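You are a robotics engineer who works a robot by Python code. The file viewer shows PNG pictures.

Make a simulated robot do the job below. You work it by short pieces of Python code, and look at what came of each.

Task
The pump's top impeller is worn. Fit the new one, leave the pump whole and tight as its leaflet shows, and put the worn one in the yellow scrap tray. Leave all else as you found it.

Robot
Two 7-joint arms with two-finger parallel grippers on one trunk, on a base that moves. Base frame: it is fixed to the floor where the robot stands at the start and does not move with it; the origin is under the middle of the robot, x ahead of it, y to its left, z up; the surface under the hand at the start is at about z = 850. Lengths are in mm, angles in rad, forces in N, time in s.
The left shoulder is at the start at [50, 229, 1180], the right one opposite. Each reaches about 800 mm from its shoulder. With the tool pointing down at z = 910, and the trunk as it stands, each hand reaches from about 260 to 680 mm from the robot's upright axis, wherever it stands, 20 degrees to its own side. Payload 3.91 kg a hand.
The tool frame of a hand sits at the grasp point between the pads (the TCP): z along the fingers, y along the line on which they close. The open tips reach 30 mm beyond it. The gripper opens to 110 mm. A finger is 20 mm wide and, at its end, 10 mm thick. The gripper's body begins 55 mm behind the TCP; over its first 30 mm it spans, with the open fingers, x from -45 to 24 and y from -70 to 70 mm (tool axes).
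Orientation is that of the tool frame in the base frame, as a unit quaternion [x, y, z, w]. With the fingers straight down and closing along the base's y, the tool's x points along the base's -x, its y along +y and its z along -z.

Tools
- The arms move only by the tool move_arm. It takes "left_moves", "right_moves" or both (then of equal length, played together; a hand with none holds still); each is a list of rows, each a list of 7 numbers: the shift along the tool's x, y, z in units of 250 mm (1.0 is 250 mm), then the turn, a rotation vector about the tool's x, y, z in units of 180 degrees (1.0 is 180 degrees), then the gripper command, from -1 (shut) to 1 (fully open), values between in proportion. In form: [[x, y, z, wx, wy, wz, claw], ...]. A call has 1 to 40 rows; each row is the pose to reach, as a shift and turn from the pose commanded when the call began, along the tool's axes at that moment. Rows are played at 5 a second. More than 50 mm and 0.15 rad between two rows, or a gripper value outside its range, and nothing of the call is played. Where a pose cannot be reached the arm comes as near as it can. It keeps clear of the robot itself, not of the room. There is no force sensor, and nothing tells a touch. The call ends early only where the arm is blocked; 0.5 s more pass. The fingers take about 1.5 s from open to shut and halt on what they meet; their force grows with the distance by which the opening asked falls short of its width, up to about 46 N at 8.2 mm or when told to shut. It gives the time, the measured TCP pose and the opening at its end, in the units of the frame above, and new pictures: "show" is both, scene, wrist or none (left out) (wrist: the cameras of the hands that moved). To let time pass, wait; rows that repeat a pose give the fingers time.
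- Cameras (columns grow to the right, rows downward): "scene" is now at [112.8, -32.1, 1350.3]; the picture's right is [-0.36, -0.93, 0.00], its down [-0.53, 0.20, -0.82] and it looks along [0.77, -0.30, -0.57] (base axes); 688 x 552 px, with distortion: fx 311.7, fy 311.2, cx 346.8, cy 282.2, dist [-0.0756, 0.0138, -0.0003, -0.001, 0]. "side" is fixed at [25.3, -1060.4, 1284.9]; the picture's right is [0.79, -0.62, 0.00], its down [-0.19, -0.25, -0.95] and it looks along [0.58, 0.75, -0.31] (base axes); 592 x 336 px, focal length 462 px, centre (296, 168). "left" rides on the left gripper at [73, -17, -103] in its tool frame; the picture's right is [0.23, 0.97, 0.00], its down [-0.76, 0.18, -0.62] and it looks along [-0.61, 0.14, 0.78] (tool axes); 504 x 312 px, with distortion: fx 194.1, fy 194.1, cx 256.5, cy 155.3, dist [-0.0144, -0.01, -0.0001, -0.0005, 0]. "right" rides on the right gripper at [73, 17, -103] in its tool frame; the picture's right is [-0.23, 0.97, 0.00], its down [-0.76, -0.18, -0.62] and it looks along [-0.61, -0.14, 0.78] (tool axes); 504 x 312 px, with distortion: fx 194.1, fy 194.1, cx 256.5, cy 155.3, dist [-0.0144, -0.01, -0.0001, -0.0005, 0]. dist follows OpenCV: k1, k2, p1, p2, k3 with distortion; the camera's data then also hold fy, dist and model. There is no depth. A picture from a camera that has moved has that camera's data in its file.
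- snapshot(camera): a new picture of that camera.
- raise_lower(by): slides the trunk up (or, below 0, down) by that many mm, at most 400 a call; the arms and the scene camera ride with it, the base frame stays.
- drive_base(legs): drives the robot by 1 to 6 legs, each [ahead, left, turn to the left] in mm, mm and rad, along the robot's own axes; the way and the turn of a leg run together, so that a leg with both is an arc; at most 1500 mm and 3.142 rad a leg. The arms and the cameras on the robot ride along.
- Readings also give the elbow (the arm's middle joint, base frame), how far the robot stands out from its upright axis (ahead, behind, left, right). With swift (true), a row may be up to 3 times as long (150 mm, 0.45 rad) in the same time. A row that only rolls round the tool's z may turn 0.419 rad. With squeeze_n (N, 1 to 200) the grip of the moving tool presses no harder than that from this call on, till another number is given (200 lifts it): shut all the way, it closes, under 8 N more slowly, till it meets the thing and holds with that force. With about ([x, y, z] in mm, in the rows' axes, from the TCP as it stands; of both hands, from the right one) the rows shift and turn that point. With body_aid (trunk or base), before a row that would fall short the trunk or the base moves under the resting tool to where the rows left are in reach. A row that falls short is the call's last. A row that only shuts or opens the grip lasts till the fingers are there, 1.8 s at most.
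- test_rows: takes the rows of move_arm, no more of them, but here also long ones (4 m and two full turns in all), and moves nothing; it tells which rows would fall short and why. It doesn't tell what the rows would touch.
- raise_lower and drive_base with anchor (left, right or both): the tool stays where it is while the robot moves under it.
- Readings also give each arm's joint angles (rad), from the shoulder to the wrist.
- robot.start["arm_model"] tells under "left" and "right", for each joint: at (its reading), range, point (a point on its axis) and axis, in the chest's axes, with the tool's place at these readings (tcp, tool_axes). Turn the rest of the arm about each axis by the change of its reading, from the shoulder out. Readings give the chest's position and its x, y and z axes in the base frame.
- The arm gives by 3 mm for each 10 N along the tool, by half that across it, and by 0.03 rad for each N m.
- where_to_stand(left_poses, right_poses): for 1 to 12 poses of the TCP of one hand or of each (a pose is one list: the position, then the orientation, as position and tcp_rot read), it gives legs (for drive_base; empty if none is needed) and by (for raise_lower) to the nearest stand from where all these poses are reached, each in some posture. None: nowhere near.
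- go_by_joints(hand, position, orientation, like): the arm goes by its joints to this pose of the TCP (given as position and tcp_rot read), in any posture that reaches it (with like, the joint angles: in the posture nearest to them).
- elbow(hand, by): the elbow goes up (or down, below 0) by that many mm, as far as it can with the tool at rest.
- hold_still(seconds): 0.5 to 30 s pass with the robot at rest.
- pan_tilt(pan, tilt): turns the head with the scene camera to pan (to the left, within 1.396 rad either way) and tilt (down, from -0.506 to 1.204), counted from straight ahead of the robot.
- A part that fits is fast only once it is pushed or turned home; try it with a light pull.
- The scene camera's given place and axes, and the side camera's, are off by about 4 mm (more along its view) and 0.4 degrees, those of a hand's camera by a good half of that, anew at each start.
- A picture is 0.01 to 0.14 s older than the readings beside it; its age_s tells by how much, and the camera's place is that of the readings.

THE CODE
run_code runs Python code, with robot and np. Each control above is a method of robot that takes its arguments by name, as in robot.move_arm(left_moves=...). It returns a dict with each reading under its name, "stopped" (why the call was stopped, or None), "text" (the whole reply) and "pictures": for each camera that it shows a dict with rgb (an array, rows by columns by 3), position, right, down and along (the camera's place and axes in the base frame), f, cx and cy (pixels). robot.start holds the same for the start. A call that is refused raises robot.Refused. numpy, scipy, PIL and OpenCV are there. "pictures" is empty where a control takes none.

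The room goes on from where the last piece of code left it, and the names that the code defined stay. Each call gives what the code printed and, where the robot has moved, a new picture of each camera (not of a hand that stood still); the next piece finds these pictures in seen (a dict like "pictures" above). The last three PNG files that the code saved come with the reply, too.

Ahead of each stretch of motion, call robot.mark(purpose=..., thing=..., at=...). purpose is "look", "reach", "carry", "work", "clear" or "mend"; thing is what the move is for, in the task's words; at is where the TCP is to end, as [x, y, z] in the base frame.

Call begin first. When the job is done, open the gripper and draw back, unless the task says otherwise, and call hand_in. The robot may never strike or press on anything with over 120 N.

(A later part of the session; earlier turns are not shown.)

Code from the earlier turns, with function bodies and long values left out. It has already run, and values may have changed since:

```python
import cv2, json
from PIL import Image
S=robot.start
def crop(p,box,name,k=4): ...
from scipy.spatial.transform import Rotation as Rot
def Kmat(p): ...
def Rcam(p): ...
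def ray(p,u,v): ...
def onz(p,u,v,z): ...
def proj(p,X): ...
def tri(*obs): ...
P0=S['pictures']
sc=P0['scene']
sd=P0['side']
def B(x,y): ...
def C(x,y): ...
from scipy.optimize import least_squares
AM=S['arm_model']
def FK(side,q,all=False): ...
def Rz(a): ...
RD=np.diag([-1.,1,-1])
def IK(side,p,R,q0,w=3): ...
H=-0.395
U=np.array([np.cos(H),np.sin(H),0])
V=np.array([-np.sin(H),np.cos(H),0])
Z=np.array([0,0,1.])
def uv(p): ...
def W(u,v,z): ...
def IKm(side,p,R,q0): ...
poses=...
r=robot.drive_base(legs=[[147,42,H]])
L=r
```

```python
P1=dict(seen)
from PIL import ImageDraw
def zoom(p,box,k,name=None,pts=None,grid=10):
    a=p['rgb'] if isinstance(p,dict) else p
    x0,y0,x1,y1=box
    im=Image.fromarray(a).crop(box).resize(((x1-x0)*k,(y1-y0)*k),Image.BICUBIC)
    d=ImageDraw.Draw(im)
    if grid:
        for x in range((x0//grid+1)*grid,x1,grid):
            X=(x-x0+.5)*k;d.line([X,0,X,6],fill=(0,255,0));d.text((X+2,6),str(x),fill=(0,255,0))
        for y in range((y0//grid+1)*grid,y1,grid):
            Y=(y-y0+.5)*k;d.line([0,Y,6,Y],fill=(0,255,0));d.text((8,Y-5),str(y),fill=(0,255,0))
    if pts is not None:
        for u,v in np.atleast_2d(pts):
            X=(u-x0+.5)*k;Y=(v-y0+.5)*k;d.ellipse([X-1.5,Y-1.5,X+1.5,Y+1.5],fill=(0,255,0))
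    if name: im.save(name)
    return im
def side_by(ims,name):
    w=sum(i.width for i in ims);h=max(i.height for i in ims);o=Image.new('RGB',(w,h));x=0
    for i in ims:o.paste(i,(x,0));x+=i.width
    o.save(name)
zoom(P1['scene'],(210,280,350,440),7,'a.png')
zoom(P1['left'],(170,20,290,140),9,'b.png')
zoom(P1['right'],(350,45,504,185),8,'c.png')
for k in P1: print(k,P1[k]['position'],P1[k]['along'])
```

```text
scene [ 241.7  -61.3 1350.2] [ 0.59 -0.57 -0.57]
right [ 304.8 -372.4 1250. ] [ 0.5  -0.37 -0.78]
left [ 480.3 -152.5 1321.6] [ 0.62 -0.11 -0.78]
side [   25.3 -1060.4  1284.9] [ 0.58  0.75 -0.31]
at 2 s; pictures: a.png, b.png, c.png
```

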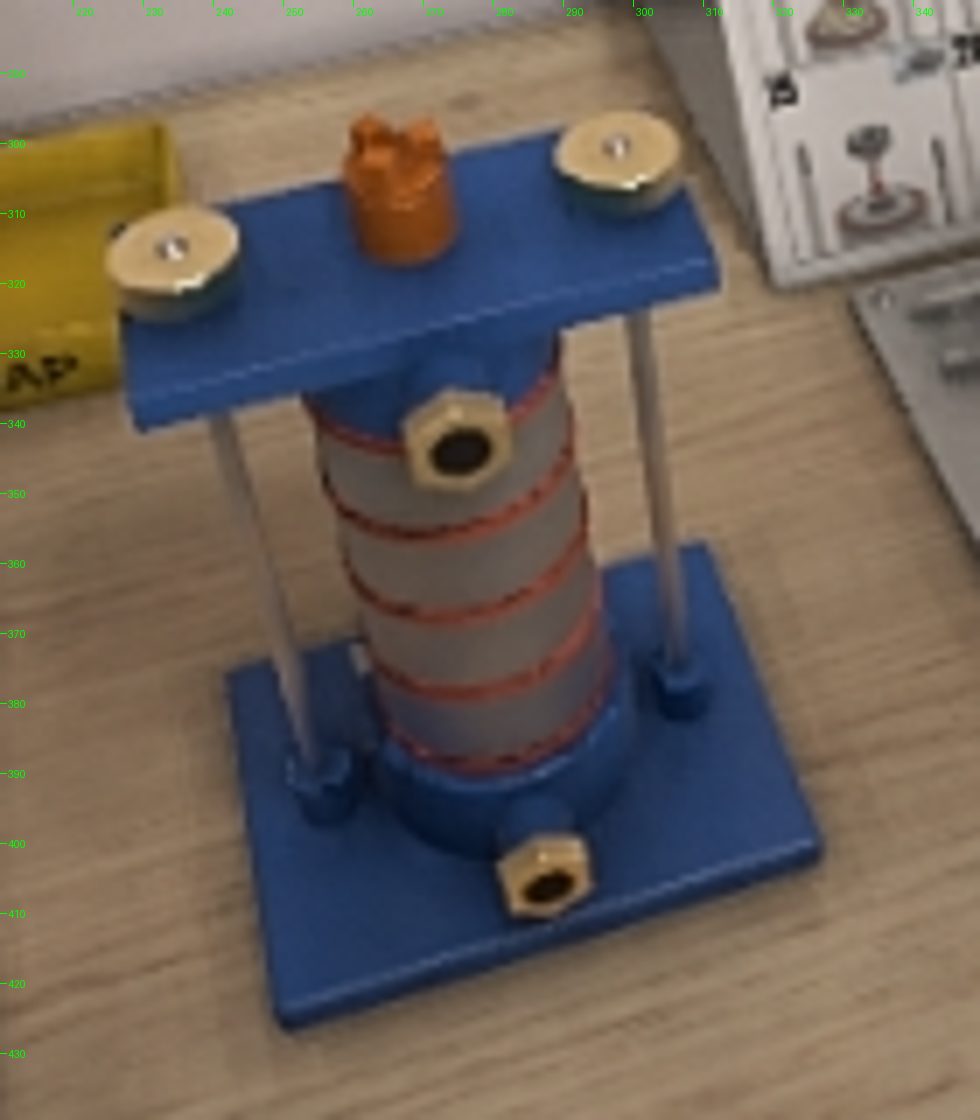

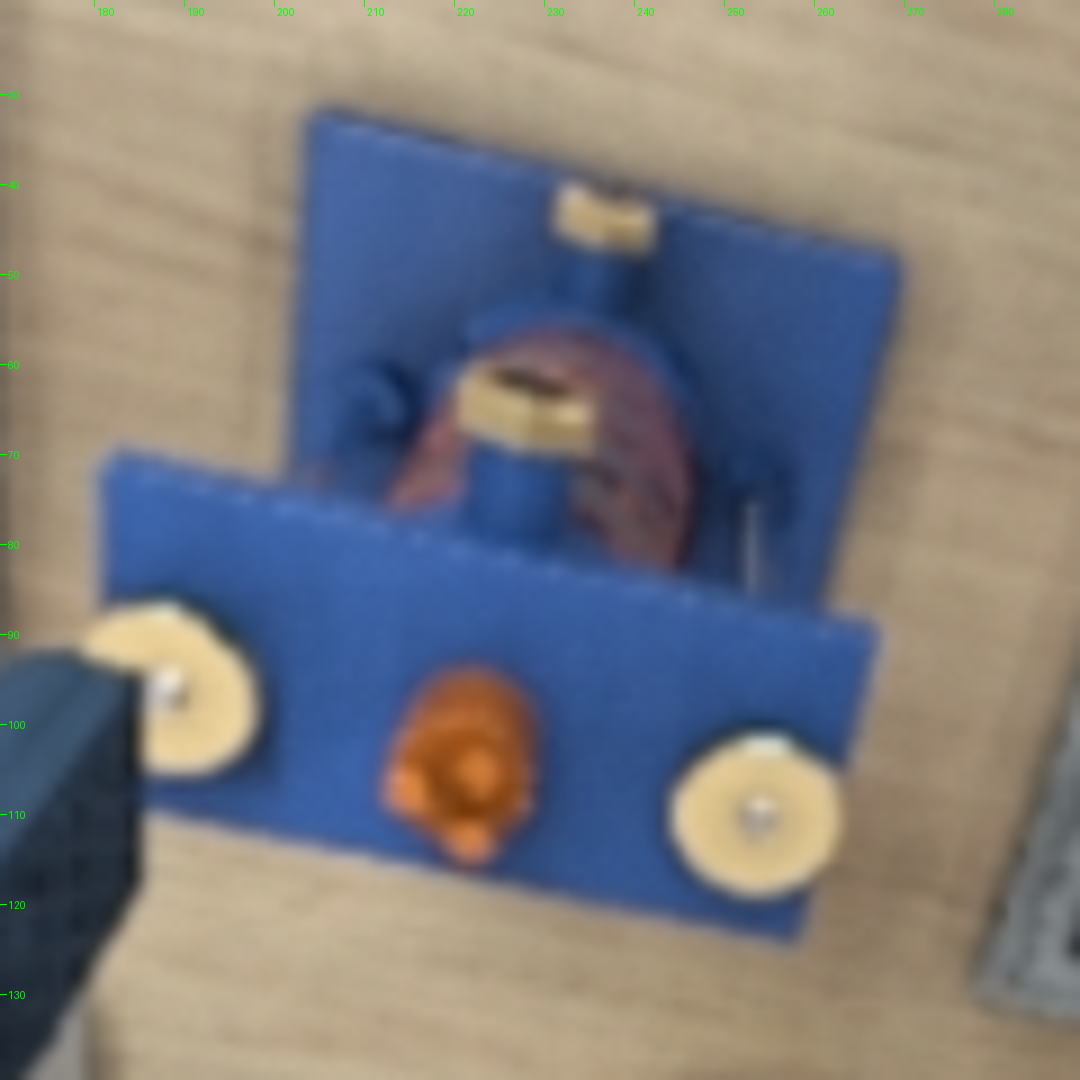

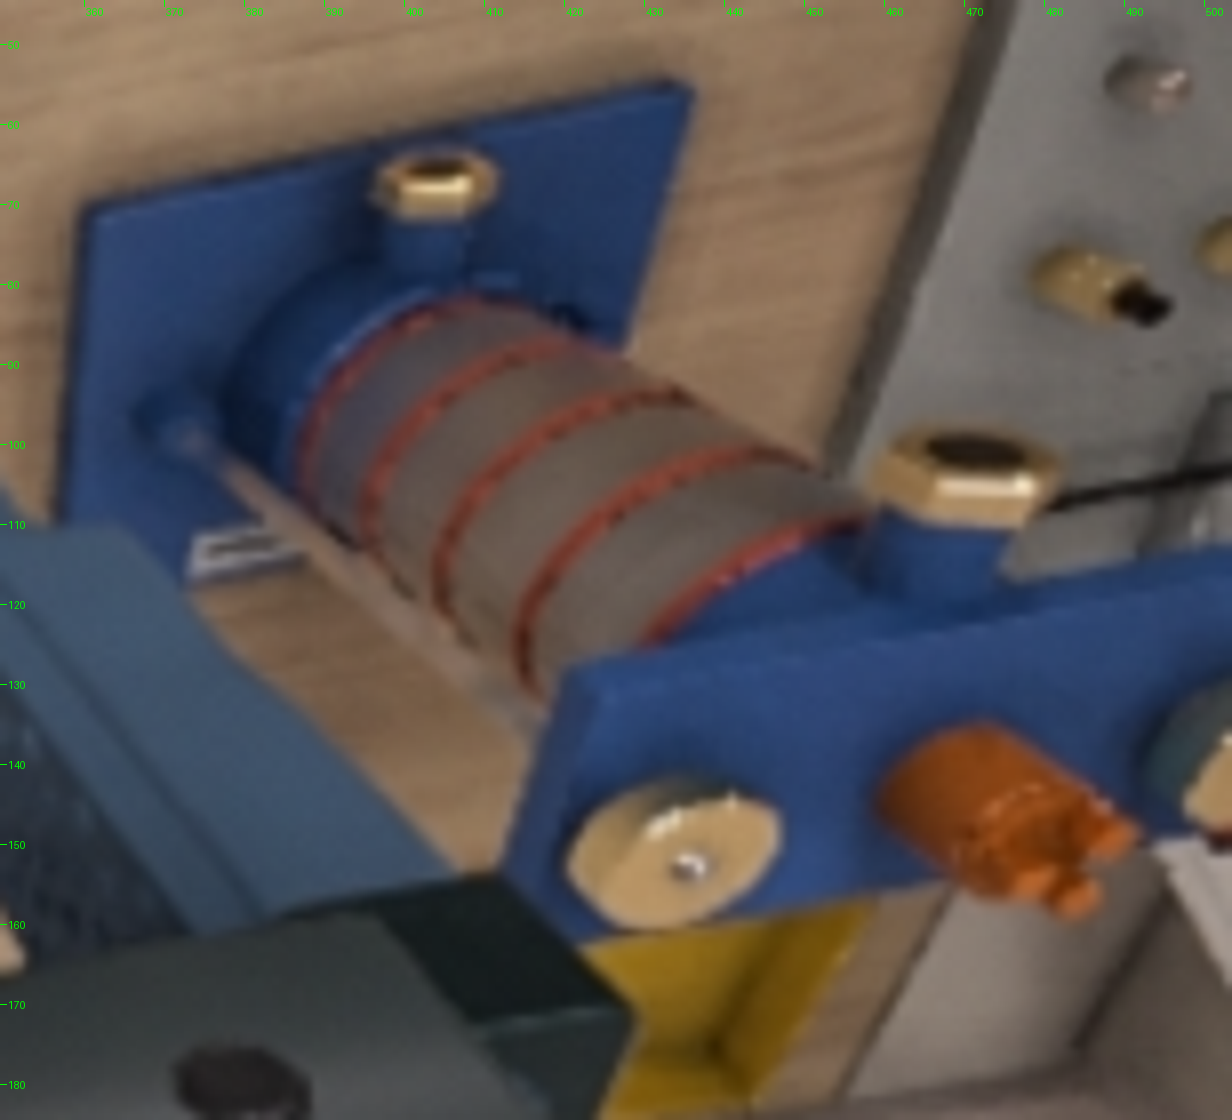

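```python
def rectify(p,corn,name,w=1400,h=1050):
    d=p.get('dist',np.zeros(5));und=cv2.undistortPoints(np.array([corn],float),Kmat(p),np.array(d,float)).reshape(-1,2)
    Hm=cv2.getPerspectiveTransform(np.float32([[0,0],[w,0],[w,h],[0,h]]),np.float32(und))
    g=np.stack(np.meshgrid(np.arange(w),np.arange(h)),-1).reshape(-1,2).astype(float);x=np.c_[g,np.ones(len(g))]@Hm.T
    m=cv2.projectPoints(x/x[:,2:],np.zeros(3),np.zeros(3),Kmat(p),np.array(d,float))[0].reshape(h,w,2).astype(np.float32)
    Image.fromarray(cv2.remap(p['rgb'],m[...,0],m[...,1],cv2.INTER_CUBIC)).save(name)
zoom(P1['scene'],(290,170,470,330),7,'a.png')
rectify(P1['side'],[(423.5,97.5),(597,156),(470,342),(352,218)],'b.png')
side_by([zoom(P1['scene'],(394,344,434,384),12),zoom(P1['right'],(247,80,287,120),12),zoom(P1['left'],(88,0,128,40),12)],'c.png')
```

```text
at 2 s; pictures: a.png, b.png, c.png
```

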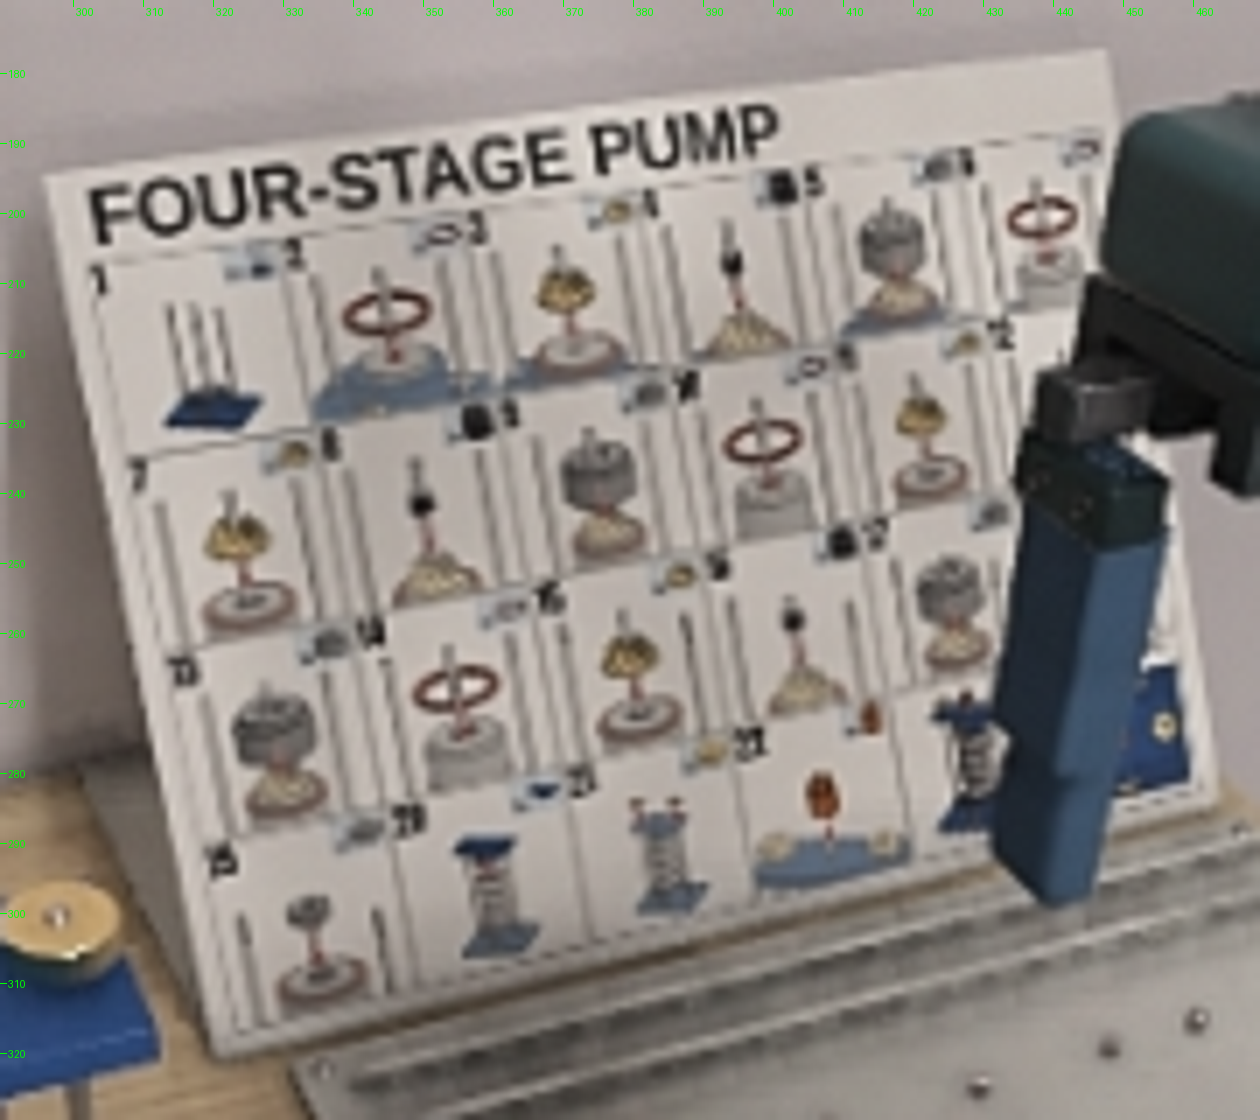

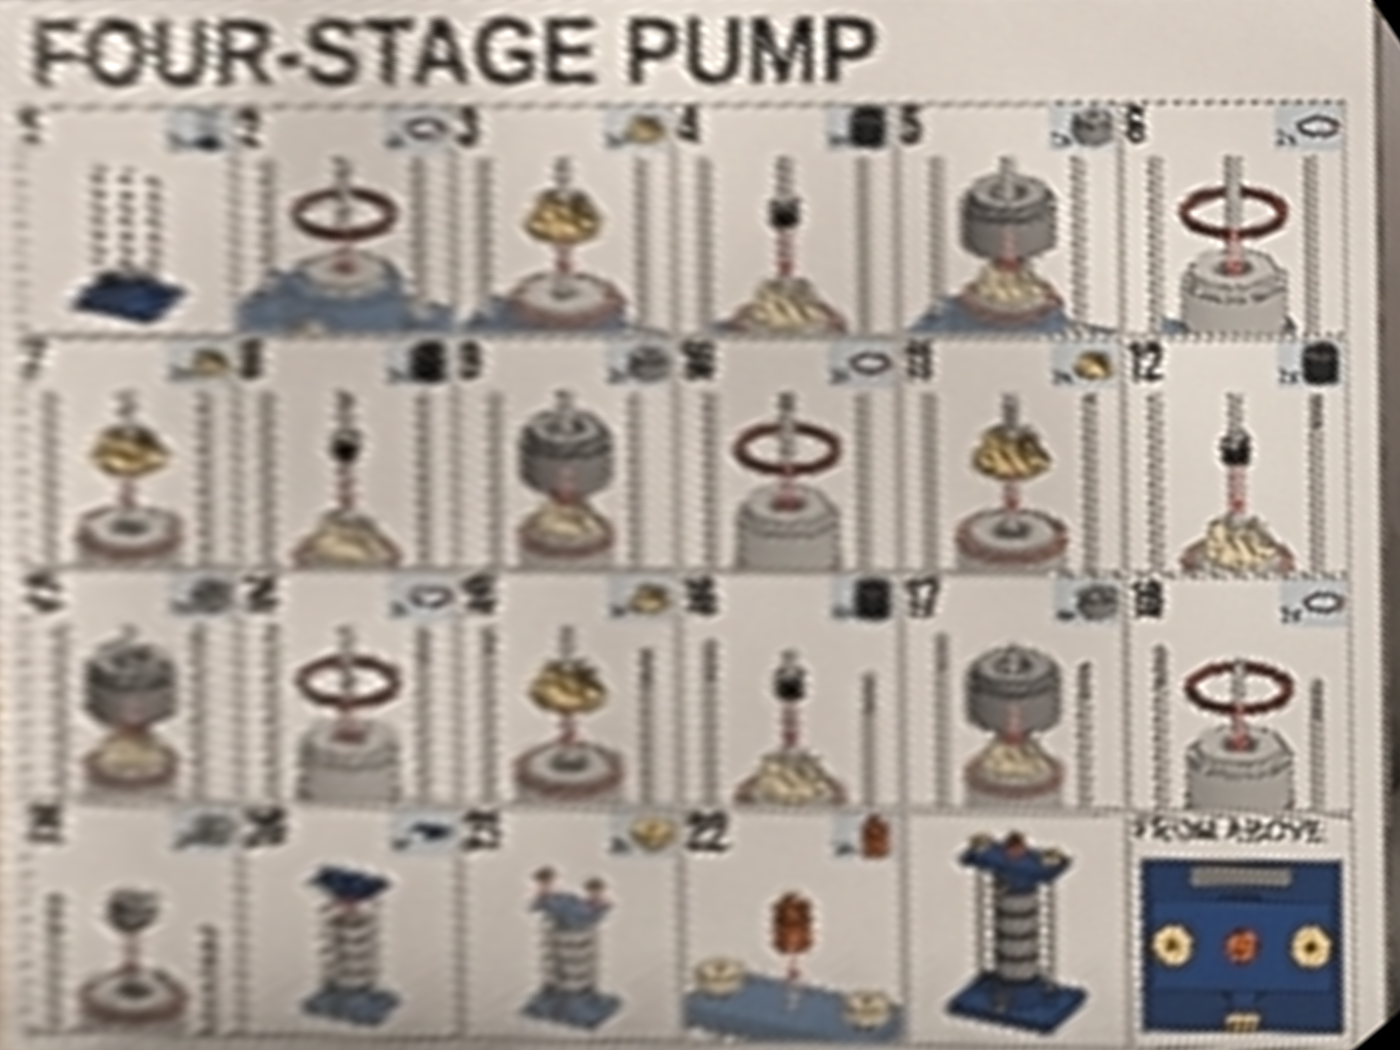

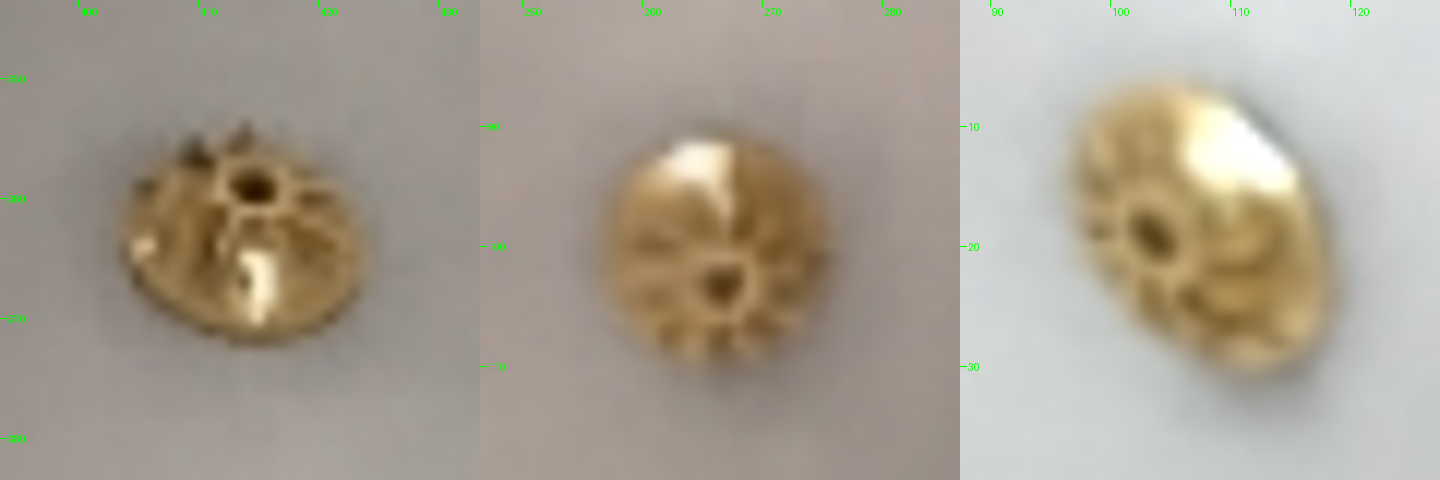

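```python
PICS={};OBS=[]
def addpic(name,cam,p): PICS[name]=(cam,p)
def ob(name,box,k,**pts):
    for n,(x,y) in pts.items(): OBS.append((name,n,box[0]+x/k-.5,box[1]+y/k-.5))
for c in P0: addpic(c+'0',c,P0[c])
for c in ('scene','left','right'): addpic(c+'1',c,P1[c])
ob('scene0',(270,230),7,nR=(757,197),nL=(402,192),bFR=(800,848),bBR=(783,610),bFL=(345,843),bBL=(375,602),hFR=(810,296),hFL=(346,291),pT=(574,387),pB=(572,802))
ob('side0',(220,100),6,nR=(304,162),bFR=(178,705),bBR=(470,675),bFL=(123,568),hFR=(228,215),hBR=(390,203),imp=(340,908))
ob('scene0',(390,170),5,imp=(414,861),g1=(189,746),g2=(311,746),sFL=(200,1043),sBL=(107,637),sFR=(1135,1042))
ob('side0',(220,100),6,g1=(541,797),g2=(594,878),sFL=(24,840),sBL=(768,748))
ob('scene1',(210,280),7,nL=(172,247),nR=(617,148),hFL=(131,408),hFR=(716,258),bFL=(281,1015),bFR=(822,843),bBL=(228,675),bBR=(706,541),pT=(462,452),pB=(550,886))
ob('scene1',(394,344),12,imp=(253,187))
ob('scene1',(290,170),7,sBL=(322,1068))
ob('left1',(170,20),9,nR=(167,692),nL=(760,817),hFR=(105,455),hFL=(880,630),hBL=(797,942),bFR=(310,117),bFL=(903,260))
ob('left1',(88,0),12,imp=(1153-960,235))
ob('right1',(350,45),8,nR=(688,866),hFR=(585,682),bFR=(85,215),bFL=(695,95),pT=(975,452),pB=(437,168))
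ob('right1',(247,80),12,imp=(724-480,283))
ob('right0',(40,30),4,imp=(648,343),sFL=(868,208),sFR=(61,82),g1=(783,477),g2=(687,466),bFR=(999,353),pB=(1121,393))
ob('left0',(0,0),5,nR=(377,590),hFR=(375,472),bFR=(668,262),bFL=(958,440),pT=(620,512),pB=(800,367),imp=(160,18),g1=(358,314),g2=(220,240))
CAMS=['scene','side','left','right'];MOUNT={c:np.zeros(6) for c in CAMS}
def corr(p,m,e=None):
    R=Rcam(p);u_,_,v_=np.linalg.svd(R);R=u_@v_
    q=dict(p);pos=np.array(p['position'],float)+R.T@m[:3];R=Rot.from_rotvec(m[3:]).as_matrix().T@R
    if e is not None: pos=pos+e[:3];R=R@Rot.from_rotvec(e[3:]).as_matrix().T
    q['position']=pos;q['right'],q['down'],q['along']=R;return q
def BA(sig=0.4,show=True):
    global PTS,MOUNT,PE
    names=sorted({o[1] for o in OBS if sum(x[1]==o[1] for x in OBS)>1});pn=list(PICS)
    X0=np.array([tri(*[(PICS[o[0]][1],o[2],o[3]) for o in OBS if o[1]==n])[0] for n in names])
    idx={p:[(names.index(o[1]),o[2],o[3]) for o in OBS if o[0]==p and o[1] in names] for p in pn}
    ms=np.array([[3,3,4,.005,.005,.005]]*2+[[1.6,1.6,2.2,.003,.003,.003]]*2)
    es=np.array([[1.5,1.5,.5,.001,.001,.002] if p.endswith('0') and not p.endswith('10') else [.4,.4,.4,.001,.001,.001] for p in pn])
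    def un(x): return x[:24].reshape(4,6)*ms,x[24:24+6*len(pn)].reshape(-1,6)*es,x[24+6*len(pn):].reshape(-1,3)
    def f(x):
        m,e,X=un(x);out=[x[:24+6*len(pn)]]
        for i,p in enumerate(pn):
            if not idx[p]: continue
            a=np.array(idx[p]);c=corr(PICS[p][1],m[CAMS.index(PICS[p][0])],e[i])
            out.append(((proj(c,X[a[:,0].astype(int)])-a[:,1:])/sig).ravel())
        return np.concatenate(out)
    r=least_squares(f,np.r_[np.zeros(24+6*len(pn)),X0.ravel()],loss='soft_l1',f_scale=2)
    m,e,X=un(r.x);MOUNT=dict(zip(CAMS,m));PE=dict(zip(pn,e));PTS=dict(zip(names,X))
    sd_=np.sqrt(np.diag(np.linalg.inv(r.jac.T@r.jac)))[24+6*len(pn):].reshape(-1,3)
    if show:
        for n,s in zip(names,sd_): print(n,uv(PTS[n]),s)
        for c in CAMS: print(c,MOUNT[c][:3],MOUNT[c][3:]*1000)
        print('rms px',np.sqrt(np.mean((r.fun[24+6*len(pn):]*sig)**2)))
BA()
```

```text
bBL [681.17  87.06 862.46] [7.   2.51 7.43]
bBR [683.74 -51.59 859.3 ] [2.19 1.62 2.78]
bFL [573.21  86.85 860.96] [1.98 1.62 2.87]
bFR [573.94 -50.32 859.11] [1.74 1.45 2.67]
g1 [ 677.21 -160.77  860.96] [1.92 1.63 2.6 ]
g2 [ 677.8  -219.51  860.95] [1.84 1.68 2.55]
hFL [ 597.7    80.01 1040.92] [1.99 1.5  2.29]
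hFR [ 598.84  -42.73 1039.49] [1.66 1.37 2.  ]
imp [ 589.89 -240.3   874.  ] [1.57 1.59 2.43]
nL [ 627.74   66.8  1054.6 ] [2.15 1.49 2.3 ]
nR [ 628.12  -28.97 1054.18] [1.76 1.38 1.94]
pB [573.2   18.32 879.37] [1.89 1.49 2.74]
pT [ 577.1    19.01 1026.33] [1.74 1.4  2.05]
sBL [ 769.4  -135.98  856.22] [2.35 1.75 2.76]
sFL [ 506.6  -135.21  856.13] [1.58 1.5  2.59]
sFR [ 507.98 -521.37  852.96] [1.72 5.15 4.92]
scene [-1.16  0.6   0.08] [-1.8   0.01  1.34]
side [-1.36  2.76  0.19] [-3.63 -1.95  1.97]
left [-1.28 -0.12  0.39] [0.5  0.21 0.71]
right [ 3.2   0.73 -1.61] [-0.6   1.18 -0.98]
rms px 0.2738984494790175
at 2 s; pictures: none, as the robot has not moved
```

```python
from scipy.spatial.transform import Slerp
def pose_of(r,s): return np.array(r[s+'_position'],float),Rot.from_quat(r[s+'_tcp_rot']).as_matrix()
CMD={s:list(pose_of(L,s))+[110.] for s in ('left','right')}
CH=np.array([150.3,12.6,1180.]);HH=-0.398
def toch(p,R): return Rz(-HH)@(p-CH),Rz(-HH)@R
def RP(deg): return Rz(H+np.radians(deg))@RD
def claw(w): return float(np.clip(w/55-1,-1,1))
def path(side,wps,step=40,rstep=.13,blend=25):
    """wps: (pos,R,width[,step]); rounded corners"""
    p0,R0,g0=CMD[side];K=[(p0,R0,g0,step)]
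    for w in wps:
        K.append((np.array(w[0],float),K[-1][1] if w[1] is None else w[1],K[-1][2] if w[2] is None else w[2],w[3] if len(w)>3 else step))
    out=[]
    for i in range(1,len(K)):
        a,b=K[i-1],K[i];rv=Rot.from_matrix(b[1]@a[1].T).as_rotvec()
        n=max(1,int(np.ceil(max(np.linalg.norm(b[0]-a[0])/b[3],np.linalg.norm(rv)/rstep)-1e-9)))
        for j in range(1,n+1):
            t=j/n;out.append([a[0]+(b[0]-a[0])*t,Rot.from_rotvec(rv*t).as_matrix()@a[1],a[2]+(b[2]-a[2])*t])
    return out
def bez(side,ctrl,R1,g1=None,n=None,step=42,rstep=.135,start=None):
    p0,R0,g0=start or CMD[side];g1=g0 if g1 is None else g1;R1=R0 if R1 is None else R1
    C_=np.array([p0]+[np.array(c,float) for c in ctrl]);from math import comb
    t=np.linspace(0,1,400)[:,None];m=len(C_)-1
    c=sum(comb(m,i)*t**i*(1-t)**(m-i)*C_[i] for i in range(m+1));s=np.r_[0,np.cumsum(np.linalg.norm(np.diff(c,axis=0),axis=1))]
    rv=Rot.from_matrix(R1@R0.T).as_rotvec()
    n=n or max(1,int(np.ceil(max(s[-1]/step,np.linalg.norm(rv)/rstep))))
    return [[np.array([np.interp(s[-1]*j/n,s,c[:,k]) for k in range(3)]),Rot.from_rotvec(rv*j/n).as_matrix()@R0,g0+(g1-g0)*j/n] for j in range(1,n+1)]
def rows(side,ps):
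    p0,R0,_=CMD[side]
    return [[float(x) for x in np.r_[R0.T@(p-p0)/250,Rot.from_matrix(R0.T@R).as_rotvec()/np.pi,claw(g)]] for p,R,g in ps]
def psi(R):
    x=-R[:,0];return np.degrees(np.arctan2(x@V,x@U))
def rep(r,s):
    p,R=pose_of(r,s)
    print(s,'t',r['clock'],'uvz',uv(p),'cmd',uv(CMD[s][0]),'err',uv(p-CMD[s][0]),'rot err mrad',uv(Rot.from_matrix(R@CMD[s][1].T).as_rotvec())*1000,'w',r[s+'_grip_width'],'q',r[s+'_joint angles'],'stopped',r['stopped'])
LOG=[]
def go(side,ps,show='none',**kw):
    global L
    r=robot.move_arm(**{side+'_moves':rows(side,ps)},show=show,**kw);L=r
    CMD[side]=[ps[-1][0].copy(),ps[-1][1].copy(),ps[-1][2]];rep(r,side)
    LOG.append((side,CMD[side],pose_of(r,side),r[side+'_joint angles'],r[side+'_grip_width']))
    if r['stopped']: print(r['text']);raise RuntimeError('stopped')
    return r
def mark(pu,th,p): robot.mark(purpose=pu,thing=th,at=[round(float(x),1) for x in p])
d=0.2*U-0.98*V;d/=np.linalg.norm(d);RL=np.c_[Z,np.cross(d,Z),d]
pL=W(612,165,1027)
psL=bez('left',[W(585,200,1200),pL],RL)
print(len(psL));print(robot.test_rows(left_moves=rows('left',psL))['text'])
q=np.array(L['left_joint angles'])
for p,R,g in psL[::3]+psL[-1:]:
    q,e,m=IKm('left',*toch(p,R),q);print(uv(p),uv(p+30*R[:,2]),q,round(e,1),FK('left',q,True)[2][3])
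cam=dict(P1['left']);cam['position']=pL+RL@np.array([73,-17,-103]);Rt=pose_of(L,'left')[1]
for k in('right','down','along'):cam[k]=RL@Rt.T@P1['left'][k]
print(uv(cam['position']),proj(cam,[W(628,19,1070),W(628,19,985),W(628,67,1055),W(628,-29,1055),W(628,19,860)]))
for tgt in [(628,19,1170),(620,-10,1180)]:
  qB,e,m=IKm('right',*toch(W(*tgt),RP(-90)),[2.1,.3,-1.9,1.3,-1,1.5,-.6]);print(qB,e,m)
  qA=np.array(L['right_joint angles'])
  for t in np.linspace(0,1,9):
    T,Ro=FK('right',qA+(qB-qA)*t);print('  ',uv(Rz(HH)@T+CH),Ro[:,2])
```

```text
17
every row is in reach
[ 576.99   74.38 1216.37] [ 575.19   71.93 1186.52] [ 2.39  0.15 -2.05  1.31 -0.62  1.51 -2.12] 0.0 [268.13 257.6  219.34]
[ 581.3   116.66 1201.05] [ 575.36  106.31 1173.53] [ 2.3   0.39 -2.05  1.41 -0.5   1.42 -2.  ] 0.0 [275.18 329.62 188.89]
[ 587.59  149.91 1171.4 ] [ 580.11  131.84 1148.66] [ 2.19  0.61 -2.06  1.51 -0.39  1.28 -1.92] 0.0 [271.79 391.23 144.92]
[ 595.05  167.68 1130.66] [ 588.86  143.22 1114.42] [ 2.03  0.78 -2.07  1.6  -0.24  1.09 -1.9 ] 0.0 [262.56 434.74  94.88]
[ 602.54  171.95 1086.24] [ 600.28  143.41 1077.27] [ 1.83  0.9  -2.05  1.68 -0.03  0.88 -1.97] 0.0 [252.3  460.58  44.22]
[ 609.7   167.7  1041.69] [ 613.4   138.   1039.65] [ 1.57  0.96 -1.97  1.74  0.31  0.71 -2.19] 0.0 [244.05 471.44  -8.85]
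[ 612.  165. 1027.] [ 618.    135.61 1027.  ] [ 1.46  0.96 -1.92  1.75  0.45  0.66 -2.29] 0.0 [241.6  471.92 -28.06]
[ 608.06  269.32 1100.  ] [[277.39  42.69]
 [259.59 110.44]
 [267.47  65.02]
 [278.11  50.91]
 [242.94 173.84]]
[ 2.25  0.2  -2.04  1.29 -0.85  1.51 -0.68] 0.00035730658911377284 0.49724331100995744
   [ 498.76 -244.1  1146.14] [-0. -0. -1.]
   [ 496.89 -309.04 1147.24] [ 0.1   0.25 -0.96]
   [ 506.23 -327.9  1119.29] [ 0.17  0.5  -0.85]
   [ 536.56 -295.17 1089.61] [ 0.13  0.69 -0.71]
   [ 574.38 -221.29 1079.94] [ 0.    0.79 -0.61]
   [ 600.02 -129.25 1091.37] [-0.16  0.77 -0.62]
   [ 608.31  -46.4  1110.81] [-0.26  0.61 -0.75]
   [ 612.79    5.61 1132.  ] [-0.21  0.34 -0.92]
   [ 628.   19. 1170.] [ 0.  0. -1.]
[ 2.3   0.28 -2.07  1.36 -0.84  1.51 -0.7 ] 0.0008120714666142685 0.49257907117269806
   [ 498.76 -244.1  1146.14] [-0. -0. -1.]
   [ 494.75 -307.66 1148.37] [ 0.1   0.24 -0.97]
   [ 501.91 -326.12 1122.91] [ 0.16  0.48 -0.86]
   [ 529.65 -295.36 1095.9 ] [ 0.13  0.68 -0.73]
   [ 565.16 -225.96 1087.82] [ 0.01  0.78 -0.63]
   [ 589.91 -139.94 1099.57] [-0.15  0.75 -0.64]
   [ 599.02  -63.38 1119.03] [-0.24  0.6  -0.76]
   [ 604.81  -17.27 1140.86] [-0.19  0.33 -0.92]
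   [ 620.  -10. 1180.] [ 0.  0. -1.]
at 2 s; pictures: scene, side
```

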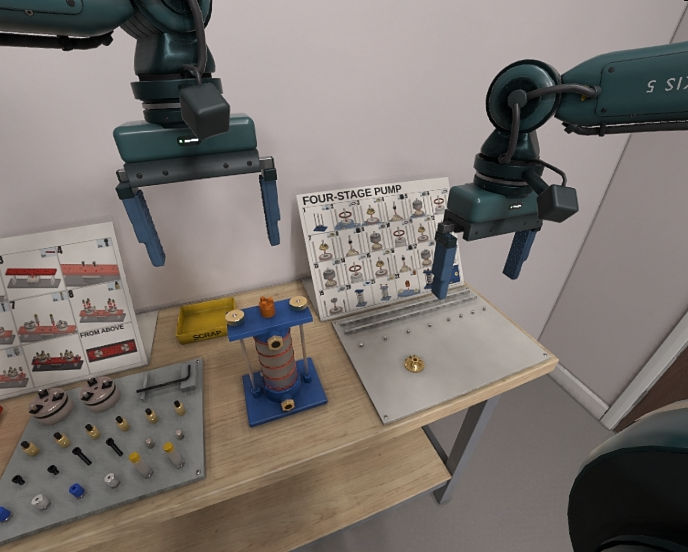

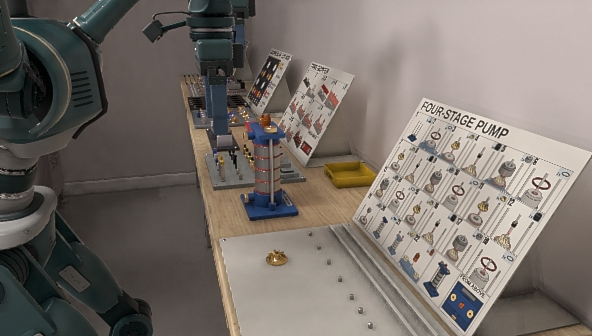

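```python
mark("clear","pump",pL)
r=go('left',psL)
print(r['text'])
for tgt in [(590,-70,1210),(600,-60,1230)]:
  qB,e,m=IKm('right',*toch(W(*tgt),RP(-70)),[2.1,.3,-1.9,1.3,-1,1.5,-.6]);print(qB,e,m)
  qA=np.array(L['right_joint angles'])
  for t in np.linspace(0,1,9):
    T,Ro=FK('right',qA+(qB-qA)*t);print('  ',*[uv(Rz(HH)@(T+Ro@np.array([0,s*65,30]))+CH) for s in(-1,1)])
```

```text
left t 5.7 uvz [ 609.02  166.26 1025.4 ] cmd [ 612.  165. 1027.] err [-2.98  1.26 -1.6 ] rot err mrad [-5.66  1.4  -3.57] w 110.2 q [1.299, 0.986, -1.719, 1.751, 0.274, 0.641, -2.164] stopped None
clock: 5.7
left_position: [626.1, -80.9, 1025.4]
left_tcp_rot: [0.448, -0.545, 0.449, 0.549]
left_grip_width: 110.2
left_joint angles: [1.299, 0.986, -1.719, 1.751, 0.274, 0.641, -2.164]
left_elbow: [546.4, 360.4, 1129.6]
right_position: [365.1, -415.2, 1146.7]
right_tcp_rot: [0.198, 0.98, 0.001, 0.0]
right_grip_width: 109.8
right_joint angles: [-0.208, 2.253, 0.394, 2.011, -0.915, 1.4, -2.55]
right_elbow: [72.2, -459.0, 1374.9]
left joints allow a turn about the tool's z of: [1.92, -5.585]
trunk travel left (down, up): [-400.0, 103.0]
robot x, y, heading: [152.0, 14.0, -0.399]
stands out: [546.0, 295.0, 542.0, 540.0]
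chest position: [149.8, 12.6, 1182.0]
chest axes: [[0.9216, -0.3881, 0.0001], [0.3881, 0.9216, 0.0], [-0.0001, 0.0001, 1.0]]
head pan, tilt: [-0.367, 0.6]
[ 2.42  0.46 -2.1   1.51 -0.83  1.57 -1.08] 0.006255890609852559 0.43798666243037254
   [ 497.99 -308.8  1113.85] [ 498.34 -178.8  1113.69]
   [ 466.83 -355.93 1105.83] [ 517.88 -240.26 1136.08]
   [ 456.42 -352.52 1076.33] [ 535.53 -266.43 1133.17]
   [ 470.33 -308.99 1054.36] [ 563.1  -247.36 1121.41]
   [ 493.29 -243.63 1055.33] [ 593.44 -189.09 1117.74]
   [ 509.82 -176.16 1076.04] [ 612.92 -113.18 1124.03]
   [ 516.48 -122.74 1105.16] [ 620.4   -49.32 1131.82]
   [ 520.59  -93.55 1137.36] [ 630.09  -23.68 1142.6 ]
   [ 528.92  -92.23 1180.  ] [ 651.08  -47.77 1180.  ]
[ 2.43  0.4  -2.11  1.41 -0.79  1.61 -1.12] 0.010522948763133911 0.4018255481517796
   [ 497.99 -308.8  1113.85] [ 498.34 -178.8  1113.69]
   [ 467.99 -357.31 1106.1 ] [ 519.63 -242.35 1138.03]
   [ 459.38 -354.03 1076.11] [ 538.82 -269.88 1135.33]
   [ 475.83 -309.4  1054.42] [ 568.68 -250.04 1123.38]
   [ 501.24 -242.24 1057.09] [ 601.38 -188.92 1120.57]
   [ 519.48 -172.82 1080.66] [ 622.18 -109.37 1128.9 ]
   [ 527.16 -117.57 1113.51] [ 630.17  -42.64 1139.46]
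   [ 531.65  -86.41 1150.62] [ 640.44  -15.36 1154.63]
   [ 538.92  -82.23 1199.99] [ 661.08  -37.77 1200.  ]
at 6 s; pictures: scene, left, side
```

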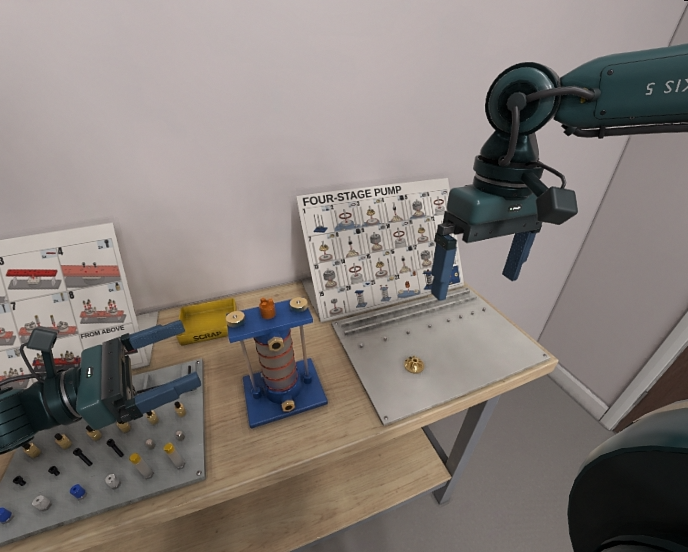

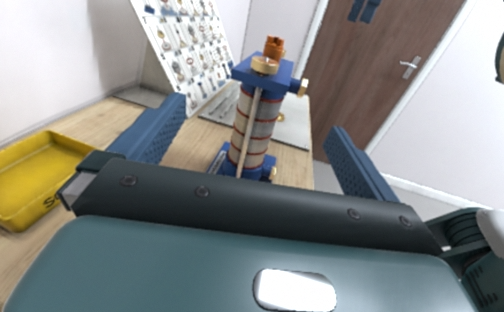

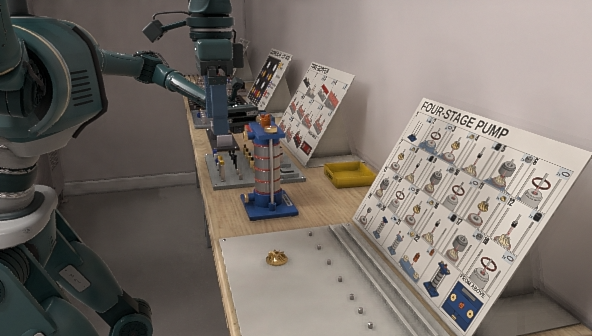

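```python
P2=dict(seen)
tg=W(595,-65,1215);Rg=RP(-70)
qB,e,m=IKm('right',*toch(tg,Rg),[2.1,.3,-1.9,1.3,-1,1.5,-.6])
mark("reach","coupling",tg)
r=robot.go_by_joints(hand='right',position=[float(x) for x in tg],orientation=[float(x) for x in Rot.from_matrix(Rg).as_quat()],like=[float(x) for x in qB]);L=r
CMD['right']=[tg,Rg,110.];rep(r,'right');print(r['text'])
```

```text
Traceback (most recent call last):
  File "code11", line 6, in <module>
    r=robot.go_by_joints(hand='right',position=[float(x) for x in tg],orientation=[float(x) for x in Rot.from_matrix(Rg).as_quat()],like=[float(x) for x in qB]);L=r
Refused: it found no way there; nothing moved
at 6 s; pictures: scene, side
```

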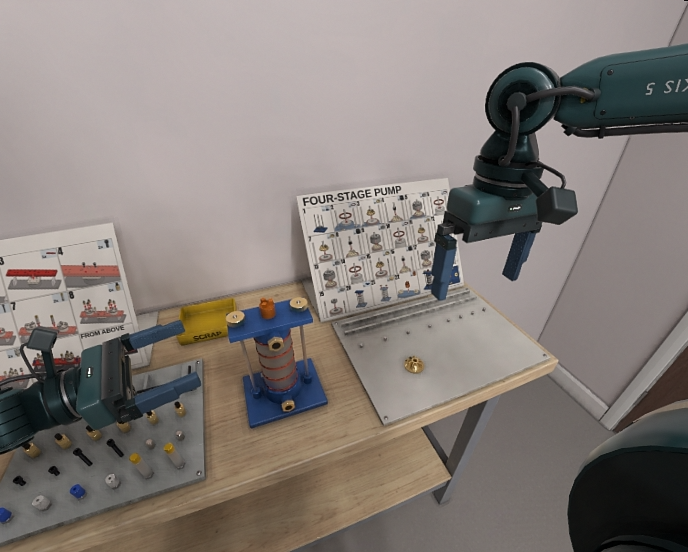

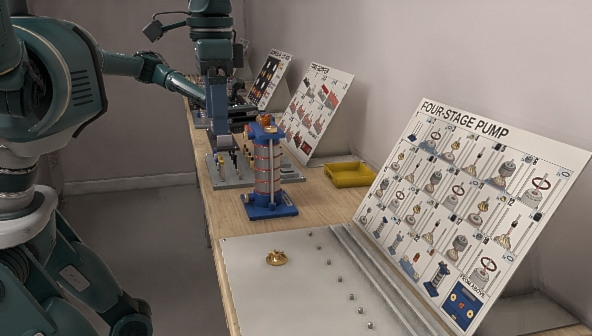

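```python
qA=np.array(L['right_joint angles'])
def jpath(qA,qB):
    T=np.array([FK('right',qA+(qB-qA)*t)[0] for t in np.linspace(0,1,25)]);a,b=T[0],T[-1];d=b-a
    s=np.clip((T-a)@d/(d@d),0,1);dev=np.linalg.norm(T-a-s[:,None]*d,axis=1).max()
    tips=[uv(Rz(HH)@(lambda TR:TR[0]+TR[1]@np.array([0,s*65,30]))(FK('right',qA+(qB-qA)*t))+CH) for t in np.linspace(0,1,25) for s in(-1,1)]
    near=[p[2] for p in tips if p[1]>-75 and p[0]>560]
    return round(dev),round(min(a[2],b[2])-T[:,2].min()),round(min(near)) if near else None
def IK3(side,p,R,q0,j,val):
    lo,hi=np.array(AM[side]['range']).T;q0=np.clip(np.array(q0,float),lo+1e-2,hi-1e-2)
    def f(q):
        T,Ro=FK(side,q);return np.r_[T-p,300*Rot.from_matrix(Ro@R.T).as_rotvec(),50*(q[j]-val)]
    r=least_squares(f,q0,bounds=(lo,hi),max_nfev=60);return r.x,np.linalg.norm(r.fun)
for tgt in [(595,-65,1215),(620,0,1200),(560,-120,1220),(600,-60,1260),(520,-200,1200)]:
  for j3 in (-2.45,-2.1,-1.7,-1.3):
    q,e=IK3('right',*toch(W(*tgt),RP(-70)),[2.1,.3,-1.9,1.3,-1,1.5,-.6],2,j3);print(tgt,q,round(e,1),jpath(qA,q))
```

```text
(595, -65, 1215) [ 2.62  0.28 -2.45  1.47 -0.53  1.42 -1.29] 0.0 (82, 42, 1127)
(595, -65, 1215) [ 2.42  0.44 -2.1   1.47 -0.82  1.58 -1.09] 0.0 (81, 38, 1130)
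(595, -65, 1215) [ 2.16  0.52 -1.7   1.47 -1.08  1.78 -0.95] 0.0 (91, 36, 1141)
(595, -65, 1215) [ 1.89  0.5  -1.3   1.47 -1.31  2.01 -0.85] 0.1 (99, 37, 1156)
(620, 0, 1200) [ 2.52  0.08 -2.45  1.3  -0.44  1.4  -1.28] 0.0 (81, 54, 1109)
(620, 0, 1200) [ 2.34  0.23 -2.1   1.3  -0.78  1.54 -1.08] 0.0 (84, 52, 1114)
(620, 0, 1200) [ 2.1   0.31 -1.7   1.3  -1.09  1.74 -0.93] 0.0 (97, 53, 1112)
(620, 0, 1200) [ 1.85  0.29 -1.3   1.3  -1.39  1.98 -0.85] 0.0 (109, 58, 1117)
(560, -120, 1220) [ 2.71  0.48 -2.45  1.65 -0.63  1.45 -1.27] 0.0 (79, 33, 1138)
(560, -120, 1220) [ 2.49  0.64 -2.1   1.65 -0.86  1.62 -1.09] 0.0 (81, 27, 1149)
(560, -120, 1220) [ 2.21  0.71 -1.7   1.65 -1.06  1.82 -0.95] 0.0 (88, 23, None)
(560, -120, 1220) [ 1.95  0.7  -1.34  1.65 -1.21  2.01 -0.86] 1.9 (92, 21, None)
(600, -60, 1260) [ 2.64  0.22 -2.45  1.32 -0.47  1.54 -1.34] 0.0 (91, 39, 1141)
(600, -60, 1260) [ 2.46  0.37 -2.1   1.32 -0.76  1.68 -1.15] 0.0 (87, 31, 1149)
(600, -60, 1260) [ 2.23  0.44 -1.7   1.32 -1.03  1.86 -1.  ] 0.0 (98, 26, 1171)
(600, -60, 1260) [ 2.04  0.44 -1.41  1.33 -1.21  2.01 -0.92] 5.7 (104, 24, 1182)
(520, -200, 1200) [ 2.78  0.81 -2.45  1.85 -0.84  1.55 -1.25] 0.0 (83, 33, None)
(520, -200, 1200) [ 2.54  0.94 -2.1   1.85 -0.99  1.71 -1.12] 0.0 (92, 26, None)
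(520, -200, 1200) [ 2.23  1.   -1.7   1.85 -1.1   1.88 -1.02] 0.0 (96, 19, None)
(520, -200, 1200) [ 1.96  1.   -1.37  1.85 -1.18  2.01 -0.96] 3.5 (97, 15, None)
at 6 s; pictures: none, as the robot has not moved
```

```python
CMD['right']=list(pose_of(L,'right'))+[110.]
for tgt,ps in [((595,-65,1215),-70),((628,19,1130),-90),((628,67,1080),-90),((560,-120,1220),-70)]:
    print(tgt,robot.test_rows(right_moves=rows('right',bez('right',[W(*tgt)],RP(ps))))['text'])
```

```text
(595, -65, 1215) right hand would fall short: row 10 (row 10: joint 2 at its end (1 is at the shoulder); short by 19.0 mm and 0.105 rad; another posture of the arm reaches the last pose; with body_aid the robot looks for a place from which the rows are in reach)
(628, 19, 1130) right hand would fall short: row 9, 10, 11, 12 (row 9: joint 1, 2 at its end (1 is at the shoulder); short by 16.0 mm and 0.087 rad; another posture of the arm reaches the last pose; with body_aid the robot looks for a place from which the rows are in reach)
(628, 67, 1080) right hand would fall short: row 8, 9, 10, 11, 12 (row 8: joint 1, 2 at its end (1 is at the shoulder); short by 17.0 mm and 0.07 rad; another posture of the arm reaches the last pose; with body_aid the robot looks for a place from which the rows are in reach)
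(560, -120, 1220) every row is in reach
at 6 s; pictures: scene, side
```

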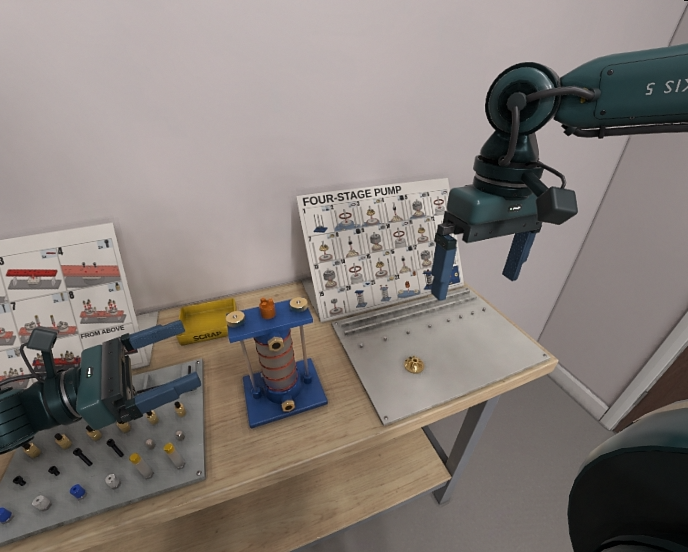

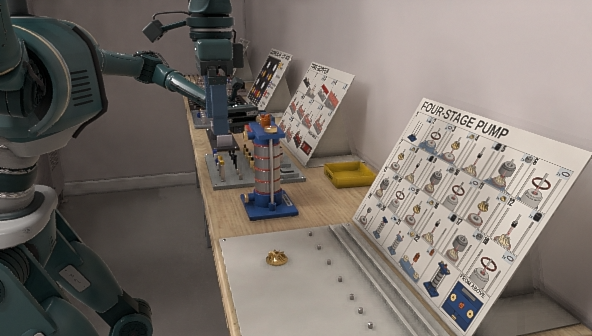

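```python
done=False
for tgt,ps,j3 in [((595,-65,1240),-70,-1.8),((570,-110,1230),-60,-1.8),((560,-120,1220),-70,-2.1),((530,-170,1220),-45,-1.9),((520,-200,1200),-30,-1.9),((500,-240,1200),0,-1.9)]:
    tg=W(*tgt);Rg=RP(ps);q,e=IK3('right',*toch(tg,Rg),[2.1,.3,-1.9,1.3,-1,1.5,-1.2],2,j3);print(tgt,q,round(e,1),jpath(qA,q))
    mark("reach","coupling",tg)
    try:
        r=robot.go_by_joints(hand='right',position=[float(x) for x in tg],orientation=[float(x) for x in Rot.from_matrix(Rg).as_quat()],like=[float(x) for x in q])
    except robot.Refused as ex:
        print(ex);continue
    L=r;CMD['right']=[tg,Rg,110.];rep(r,'right');print(r['text']);done=True;break
```

```text
(595, -65, 1240) [ 2.26  0.48 -1.8   1.41 -0.98  1.78 -1.  ] 0.0 (91, 29, 1152)
it found no way there; nothing moved
(570, -110, 1230) [ 2.29  0.65 -1.8   1.58 -1.    1.78 -1.17] 0.0 (88, 24, 1175)
it found no way there; nothing moved
(560, -120, 1220) [ 2.49  0.64 -2.1   1.65 -0.86  1.62 -1.09] 0.0 (81, 27, 1149)
it found no way there; nothing moved
(530, -170, 1220) [ 2.41  0.86 -1.9   1.77 -0.99  1.79 -1.48] 0.0 (89, 18, None)
right t 10.9 uvz [ 530.92 -169.01 1220.4 ] cmd [ 530. -170. 1220.] err [0.92 0.99 0.4 ] rot err mrad [-1.96  0.39 -1.71] w 109.8 q [2.323, 0.878, -1.794, 1.775, -1.03, 1.829, -1.442] stopped None
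clock: 10.9
left_position: [626.4, -81.1, 1025.4]
left_tcp_rot: [0.449, -0.546, 0.449, 0.547]
left_grip_width: 110.2
left_joint angles: [1.326, 0.983, -1.752, 1.751, 0.3, 0.644, -2.182]
left_elbow: [549.0, 361.4, 1130.6]
right_position: [425.0, -360.3, 1220.4]
right_tcp_rot: [0.557, 0.83, -0.001, 0.0]
right_grip_width: 109.8
right_joint angles: [2.323, 0.878, -1.794, 1.775, -1.03, 1.829, -1.442]
right_elbow: [164.5, -490.5, 1325.1]
trunk travel left (down, up): [-400.0, 103.0]
robot x, y, heading: [152.0, 14.0, -0.399]
stands out: [546.0, 295.0, 542.0, 522.0]
chest position: [150.5, 12.1, 1182.1]
chest axes: [[0.9216, -0.3881, 0.0], [0.3881, 0.9216, -0.0001], [0.0001, 0.0001, 1.0]]
head pan, tilt: [-0.367, 0.6]
at 11 s; pictures: scene, right, left, side
```

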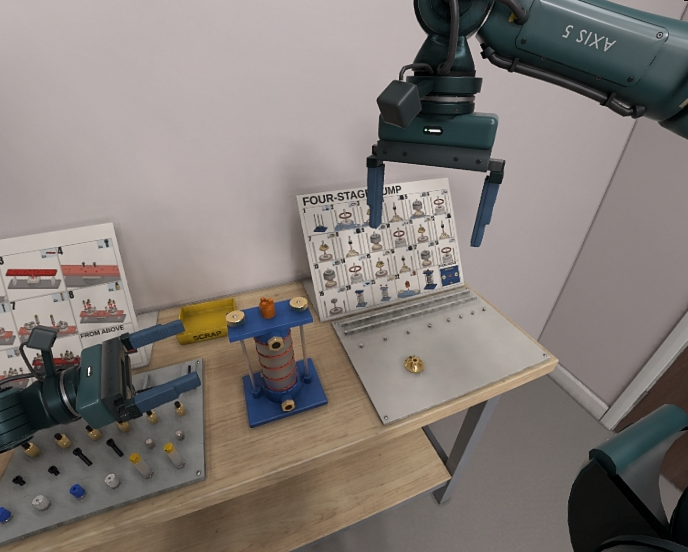

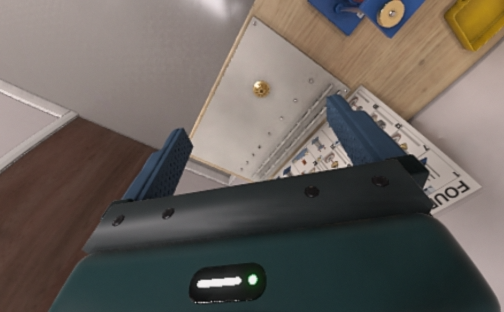

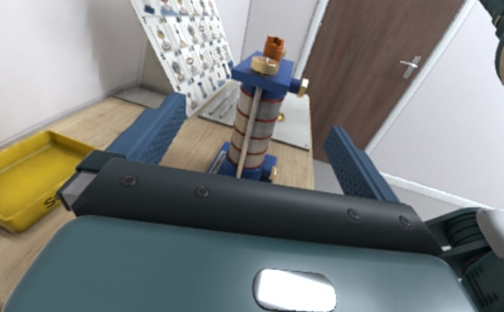

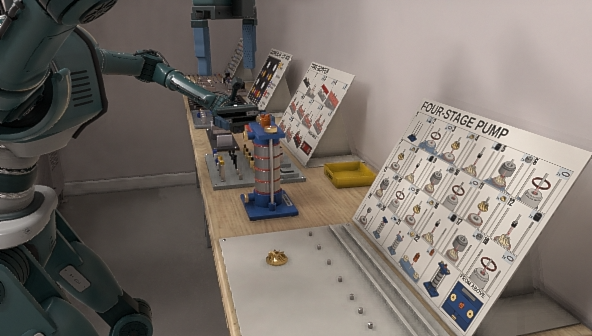

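```python
P3=dict(seen)
tg=W(628,19,1115)
mark("reach","coupling",tg)
ps=bez('right',[W(628,19,1200),tg],RP(-90),44)
print(robot.test_rows(right_moves=rows('right',ps))['text'])
r=go('right',ps,show='both');print(r['text'])
P4={**r['pictures']}
zoom(P4['right'],(170,20,370,200),6,'a.png')
```

```text
every row is in reach
right t 12.8 uvz [ 628.16   18.22 1113.2 ] cmd [ 628.   19. 1115.] err [ 0.16 -0.78 -1.8 ] rot err mrad [-1.66  1.11 -2.01] w 43.8 q [2.11, 0.257, -1.972, 1.388, -1.011, 1.45, -0.583] stopped None
clock: 12.8
left_position: [626.3, -81.1, 1025.7]
left_tcp_rot: [0.448, -0.545, 0.45, 0.547]
left_grip_width: 110.2
left_joint angles: [1.332, 0.984, -1.752, 1.754, 0.298, 0.641, -2.178]
left_elbow: [549.0, 361.4, 1130.6]
right_position: [586.8, -224.9, 1113.2]
right_tcp_rot: [0.833, 0.554, -0.001, 0.0]
right_grip_width: 43.8
right_joint angles: [2.11, 0.257, -1.972, 1.388, -1.011, 1.45, -0.583]
right_elbow: [330.4, -374.8, 1328.2]
right joints allow a turn about the tool's z of: [3.84, -2.443]
trunk travel left (down, up): [-400.0, 103.0]
robot x, y, heading: [152.0, 14.0, -0.399]
stands out: [550.0, 295.0, 543.0, 360.0]
chest position: [150.0, 11.5, 1180.4]
chest axes: [[0.9216, -0.3881, 0.0001], [0.3881, 0.9216, 0.0], [-0.0001, 0.0001, 1.0]]
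head pan, tilt: [-0.367, 0.6]
at 13 s; pictures: scene, right, left, side, a.png
```

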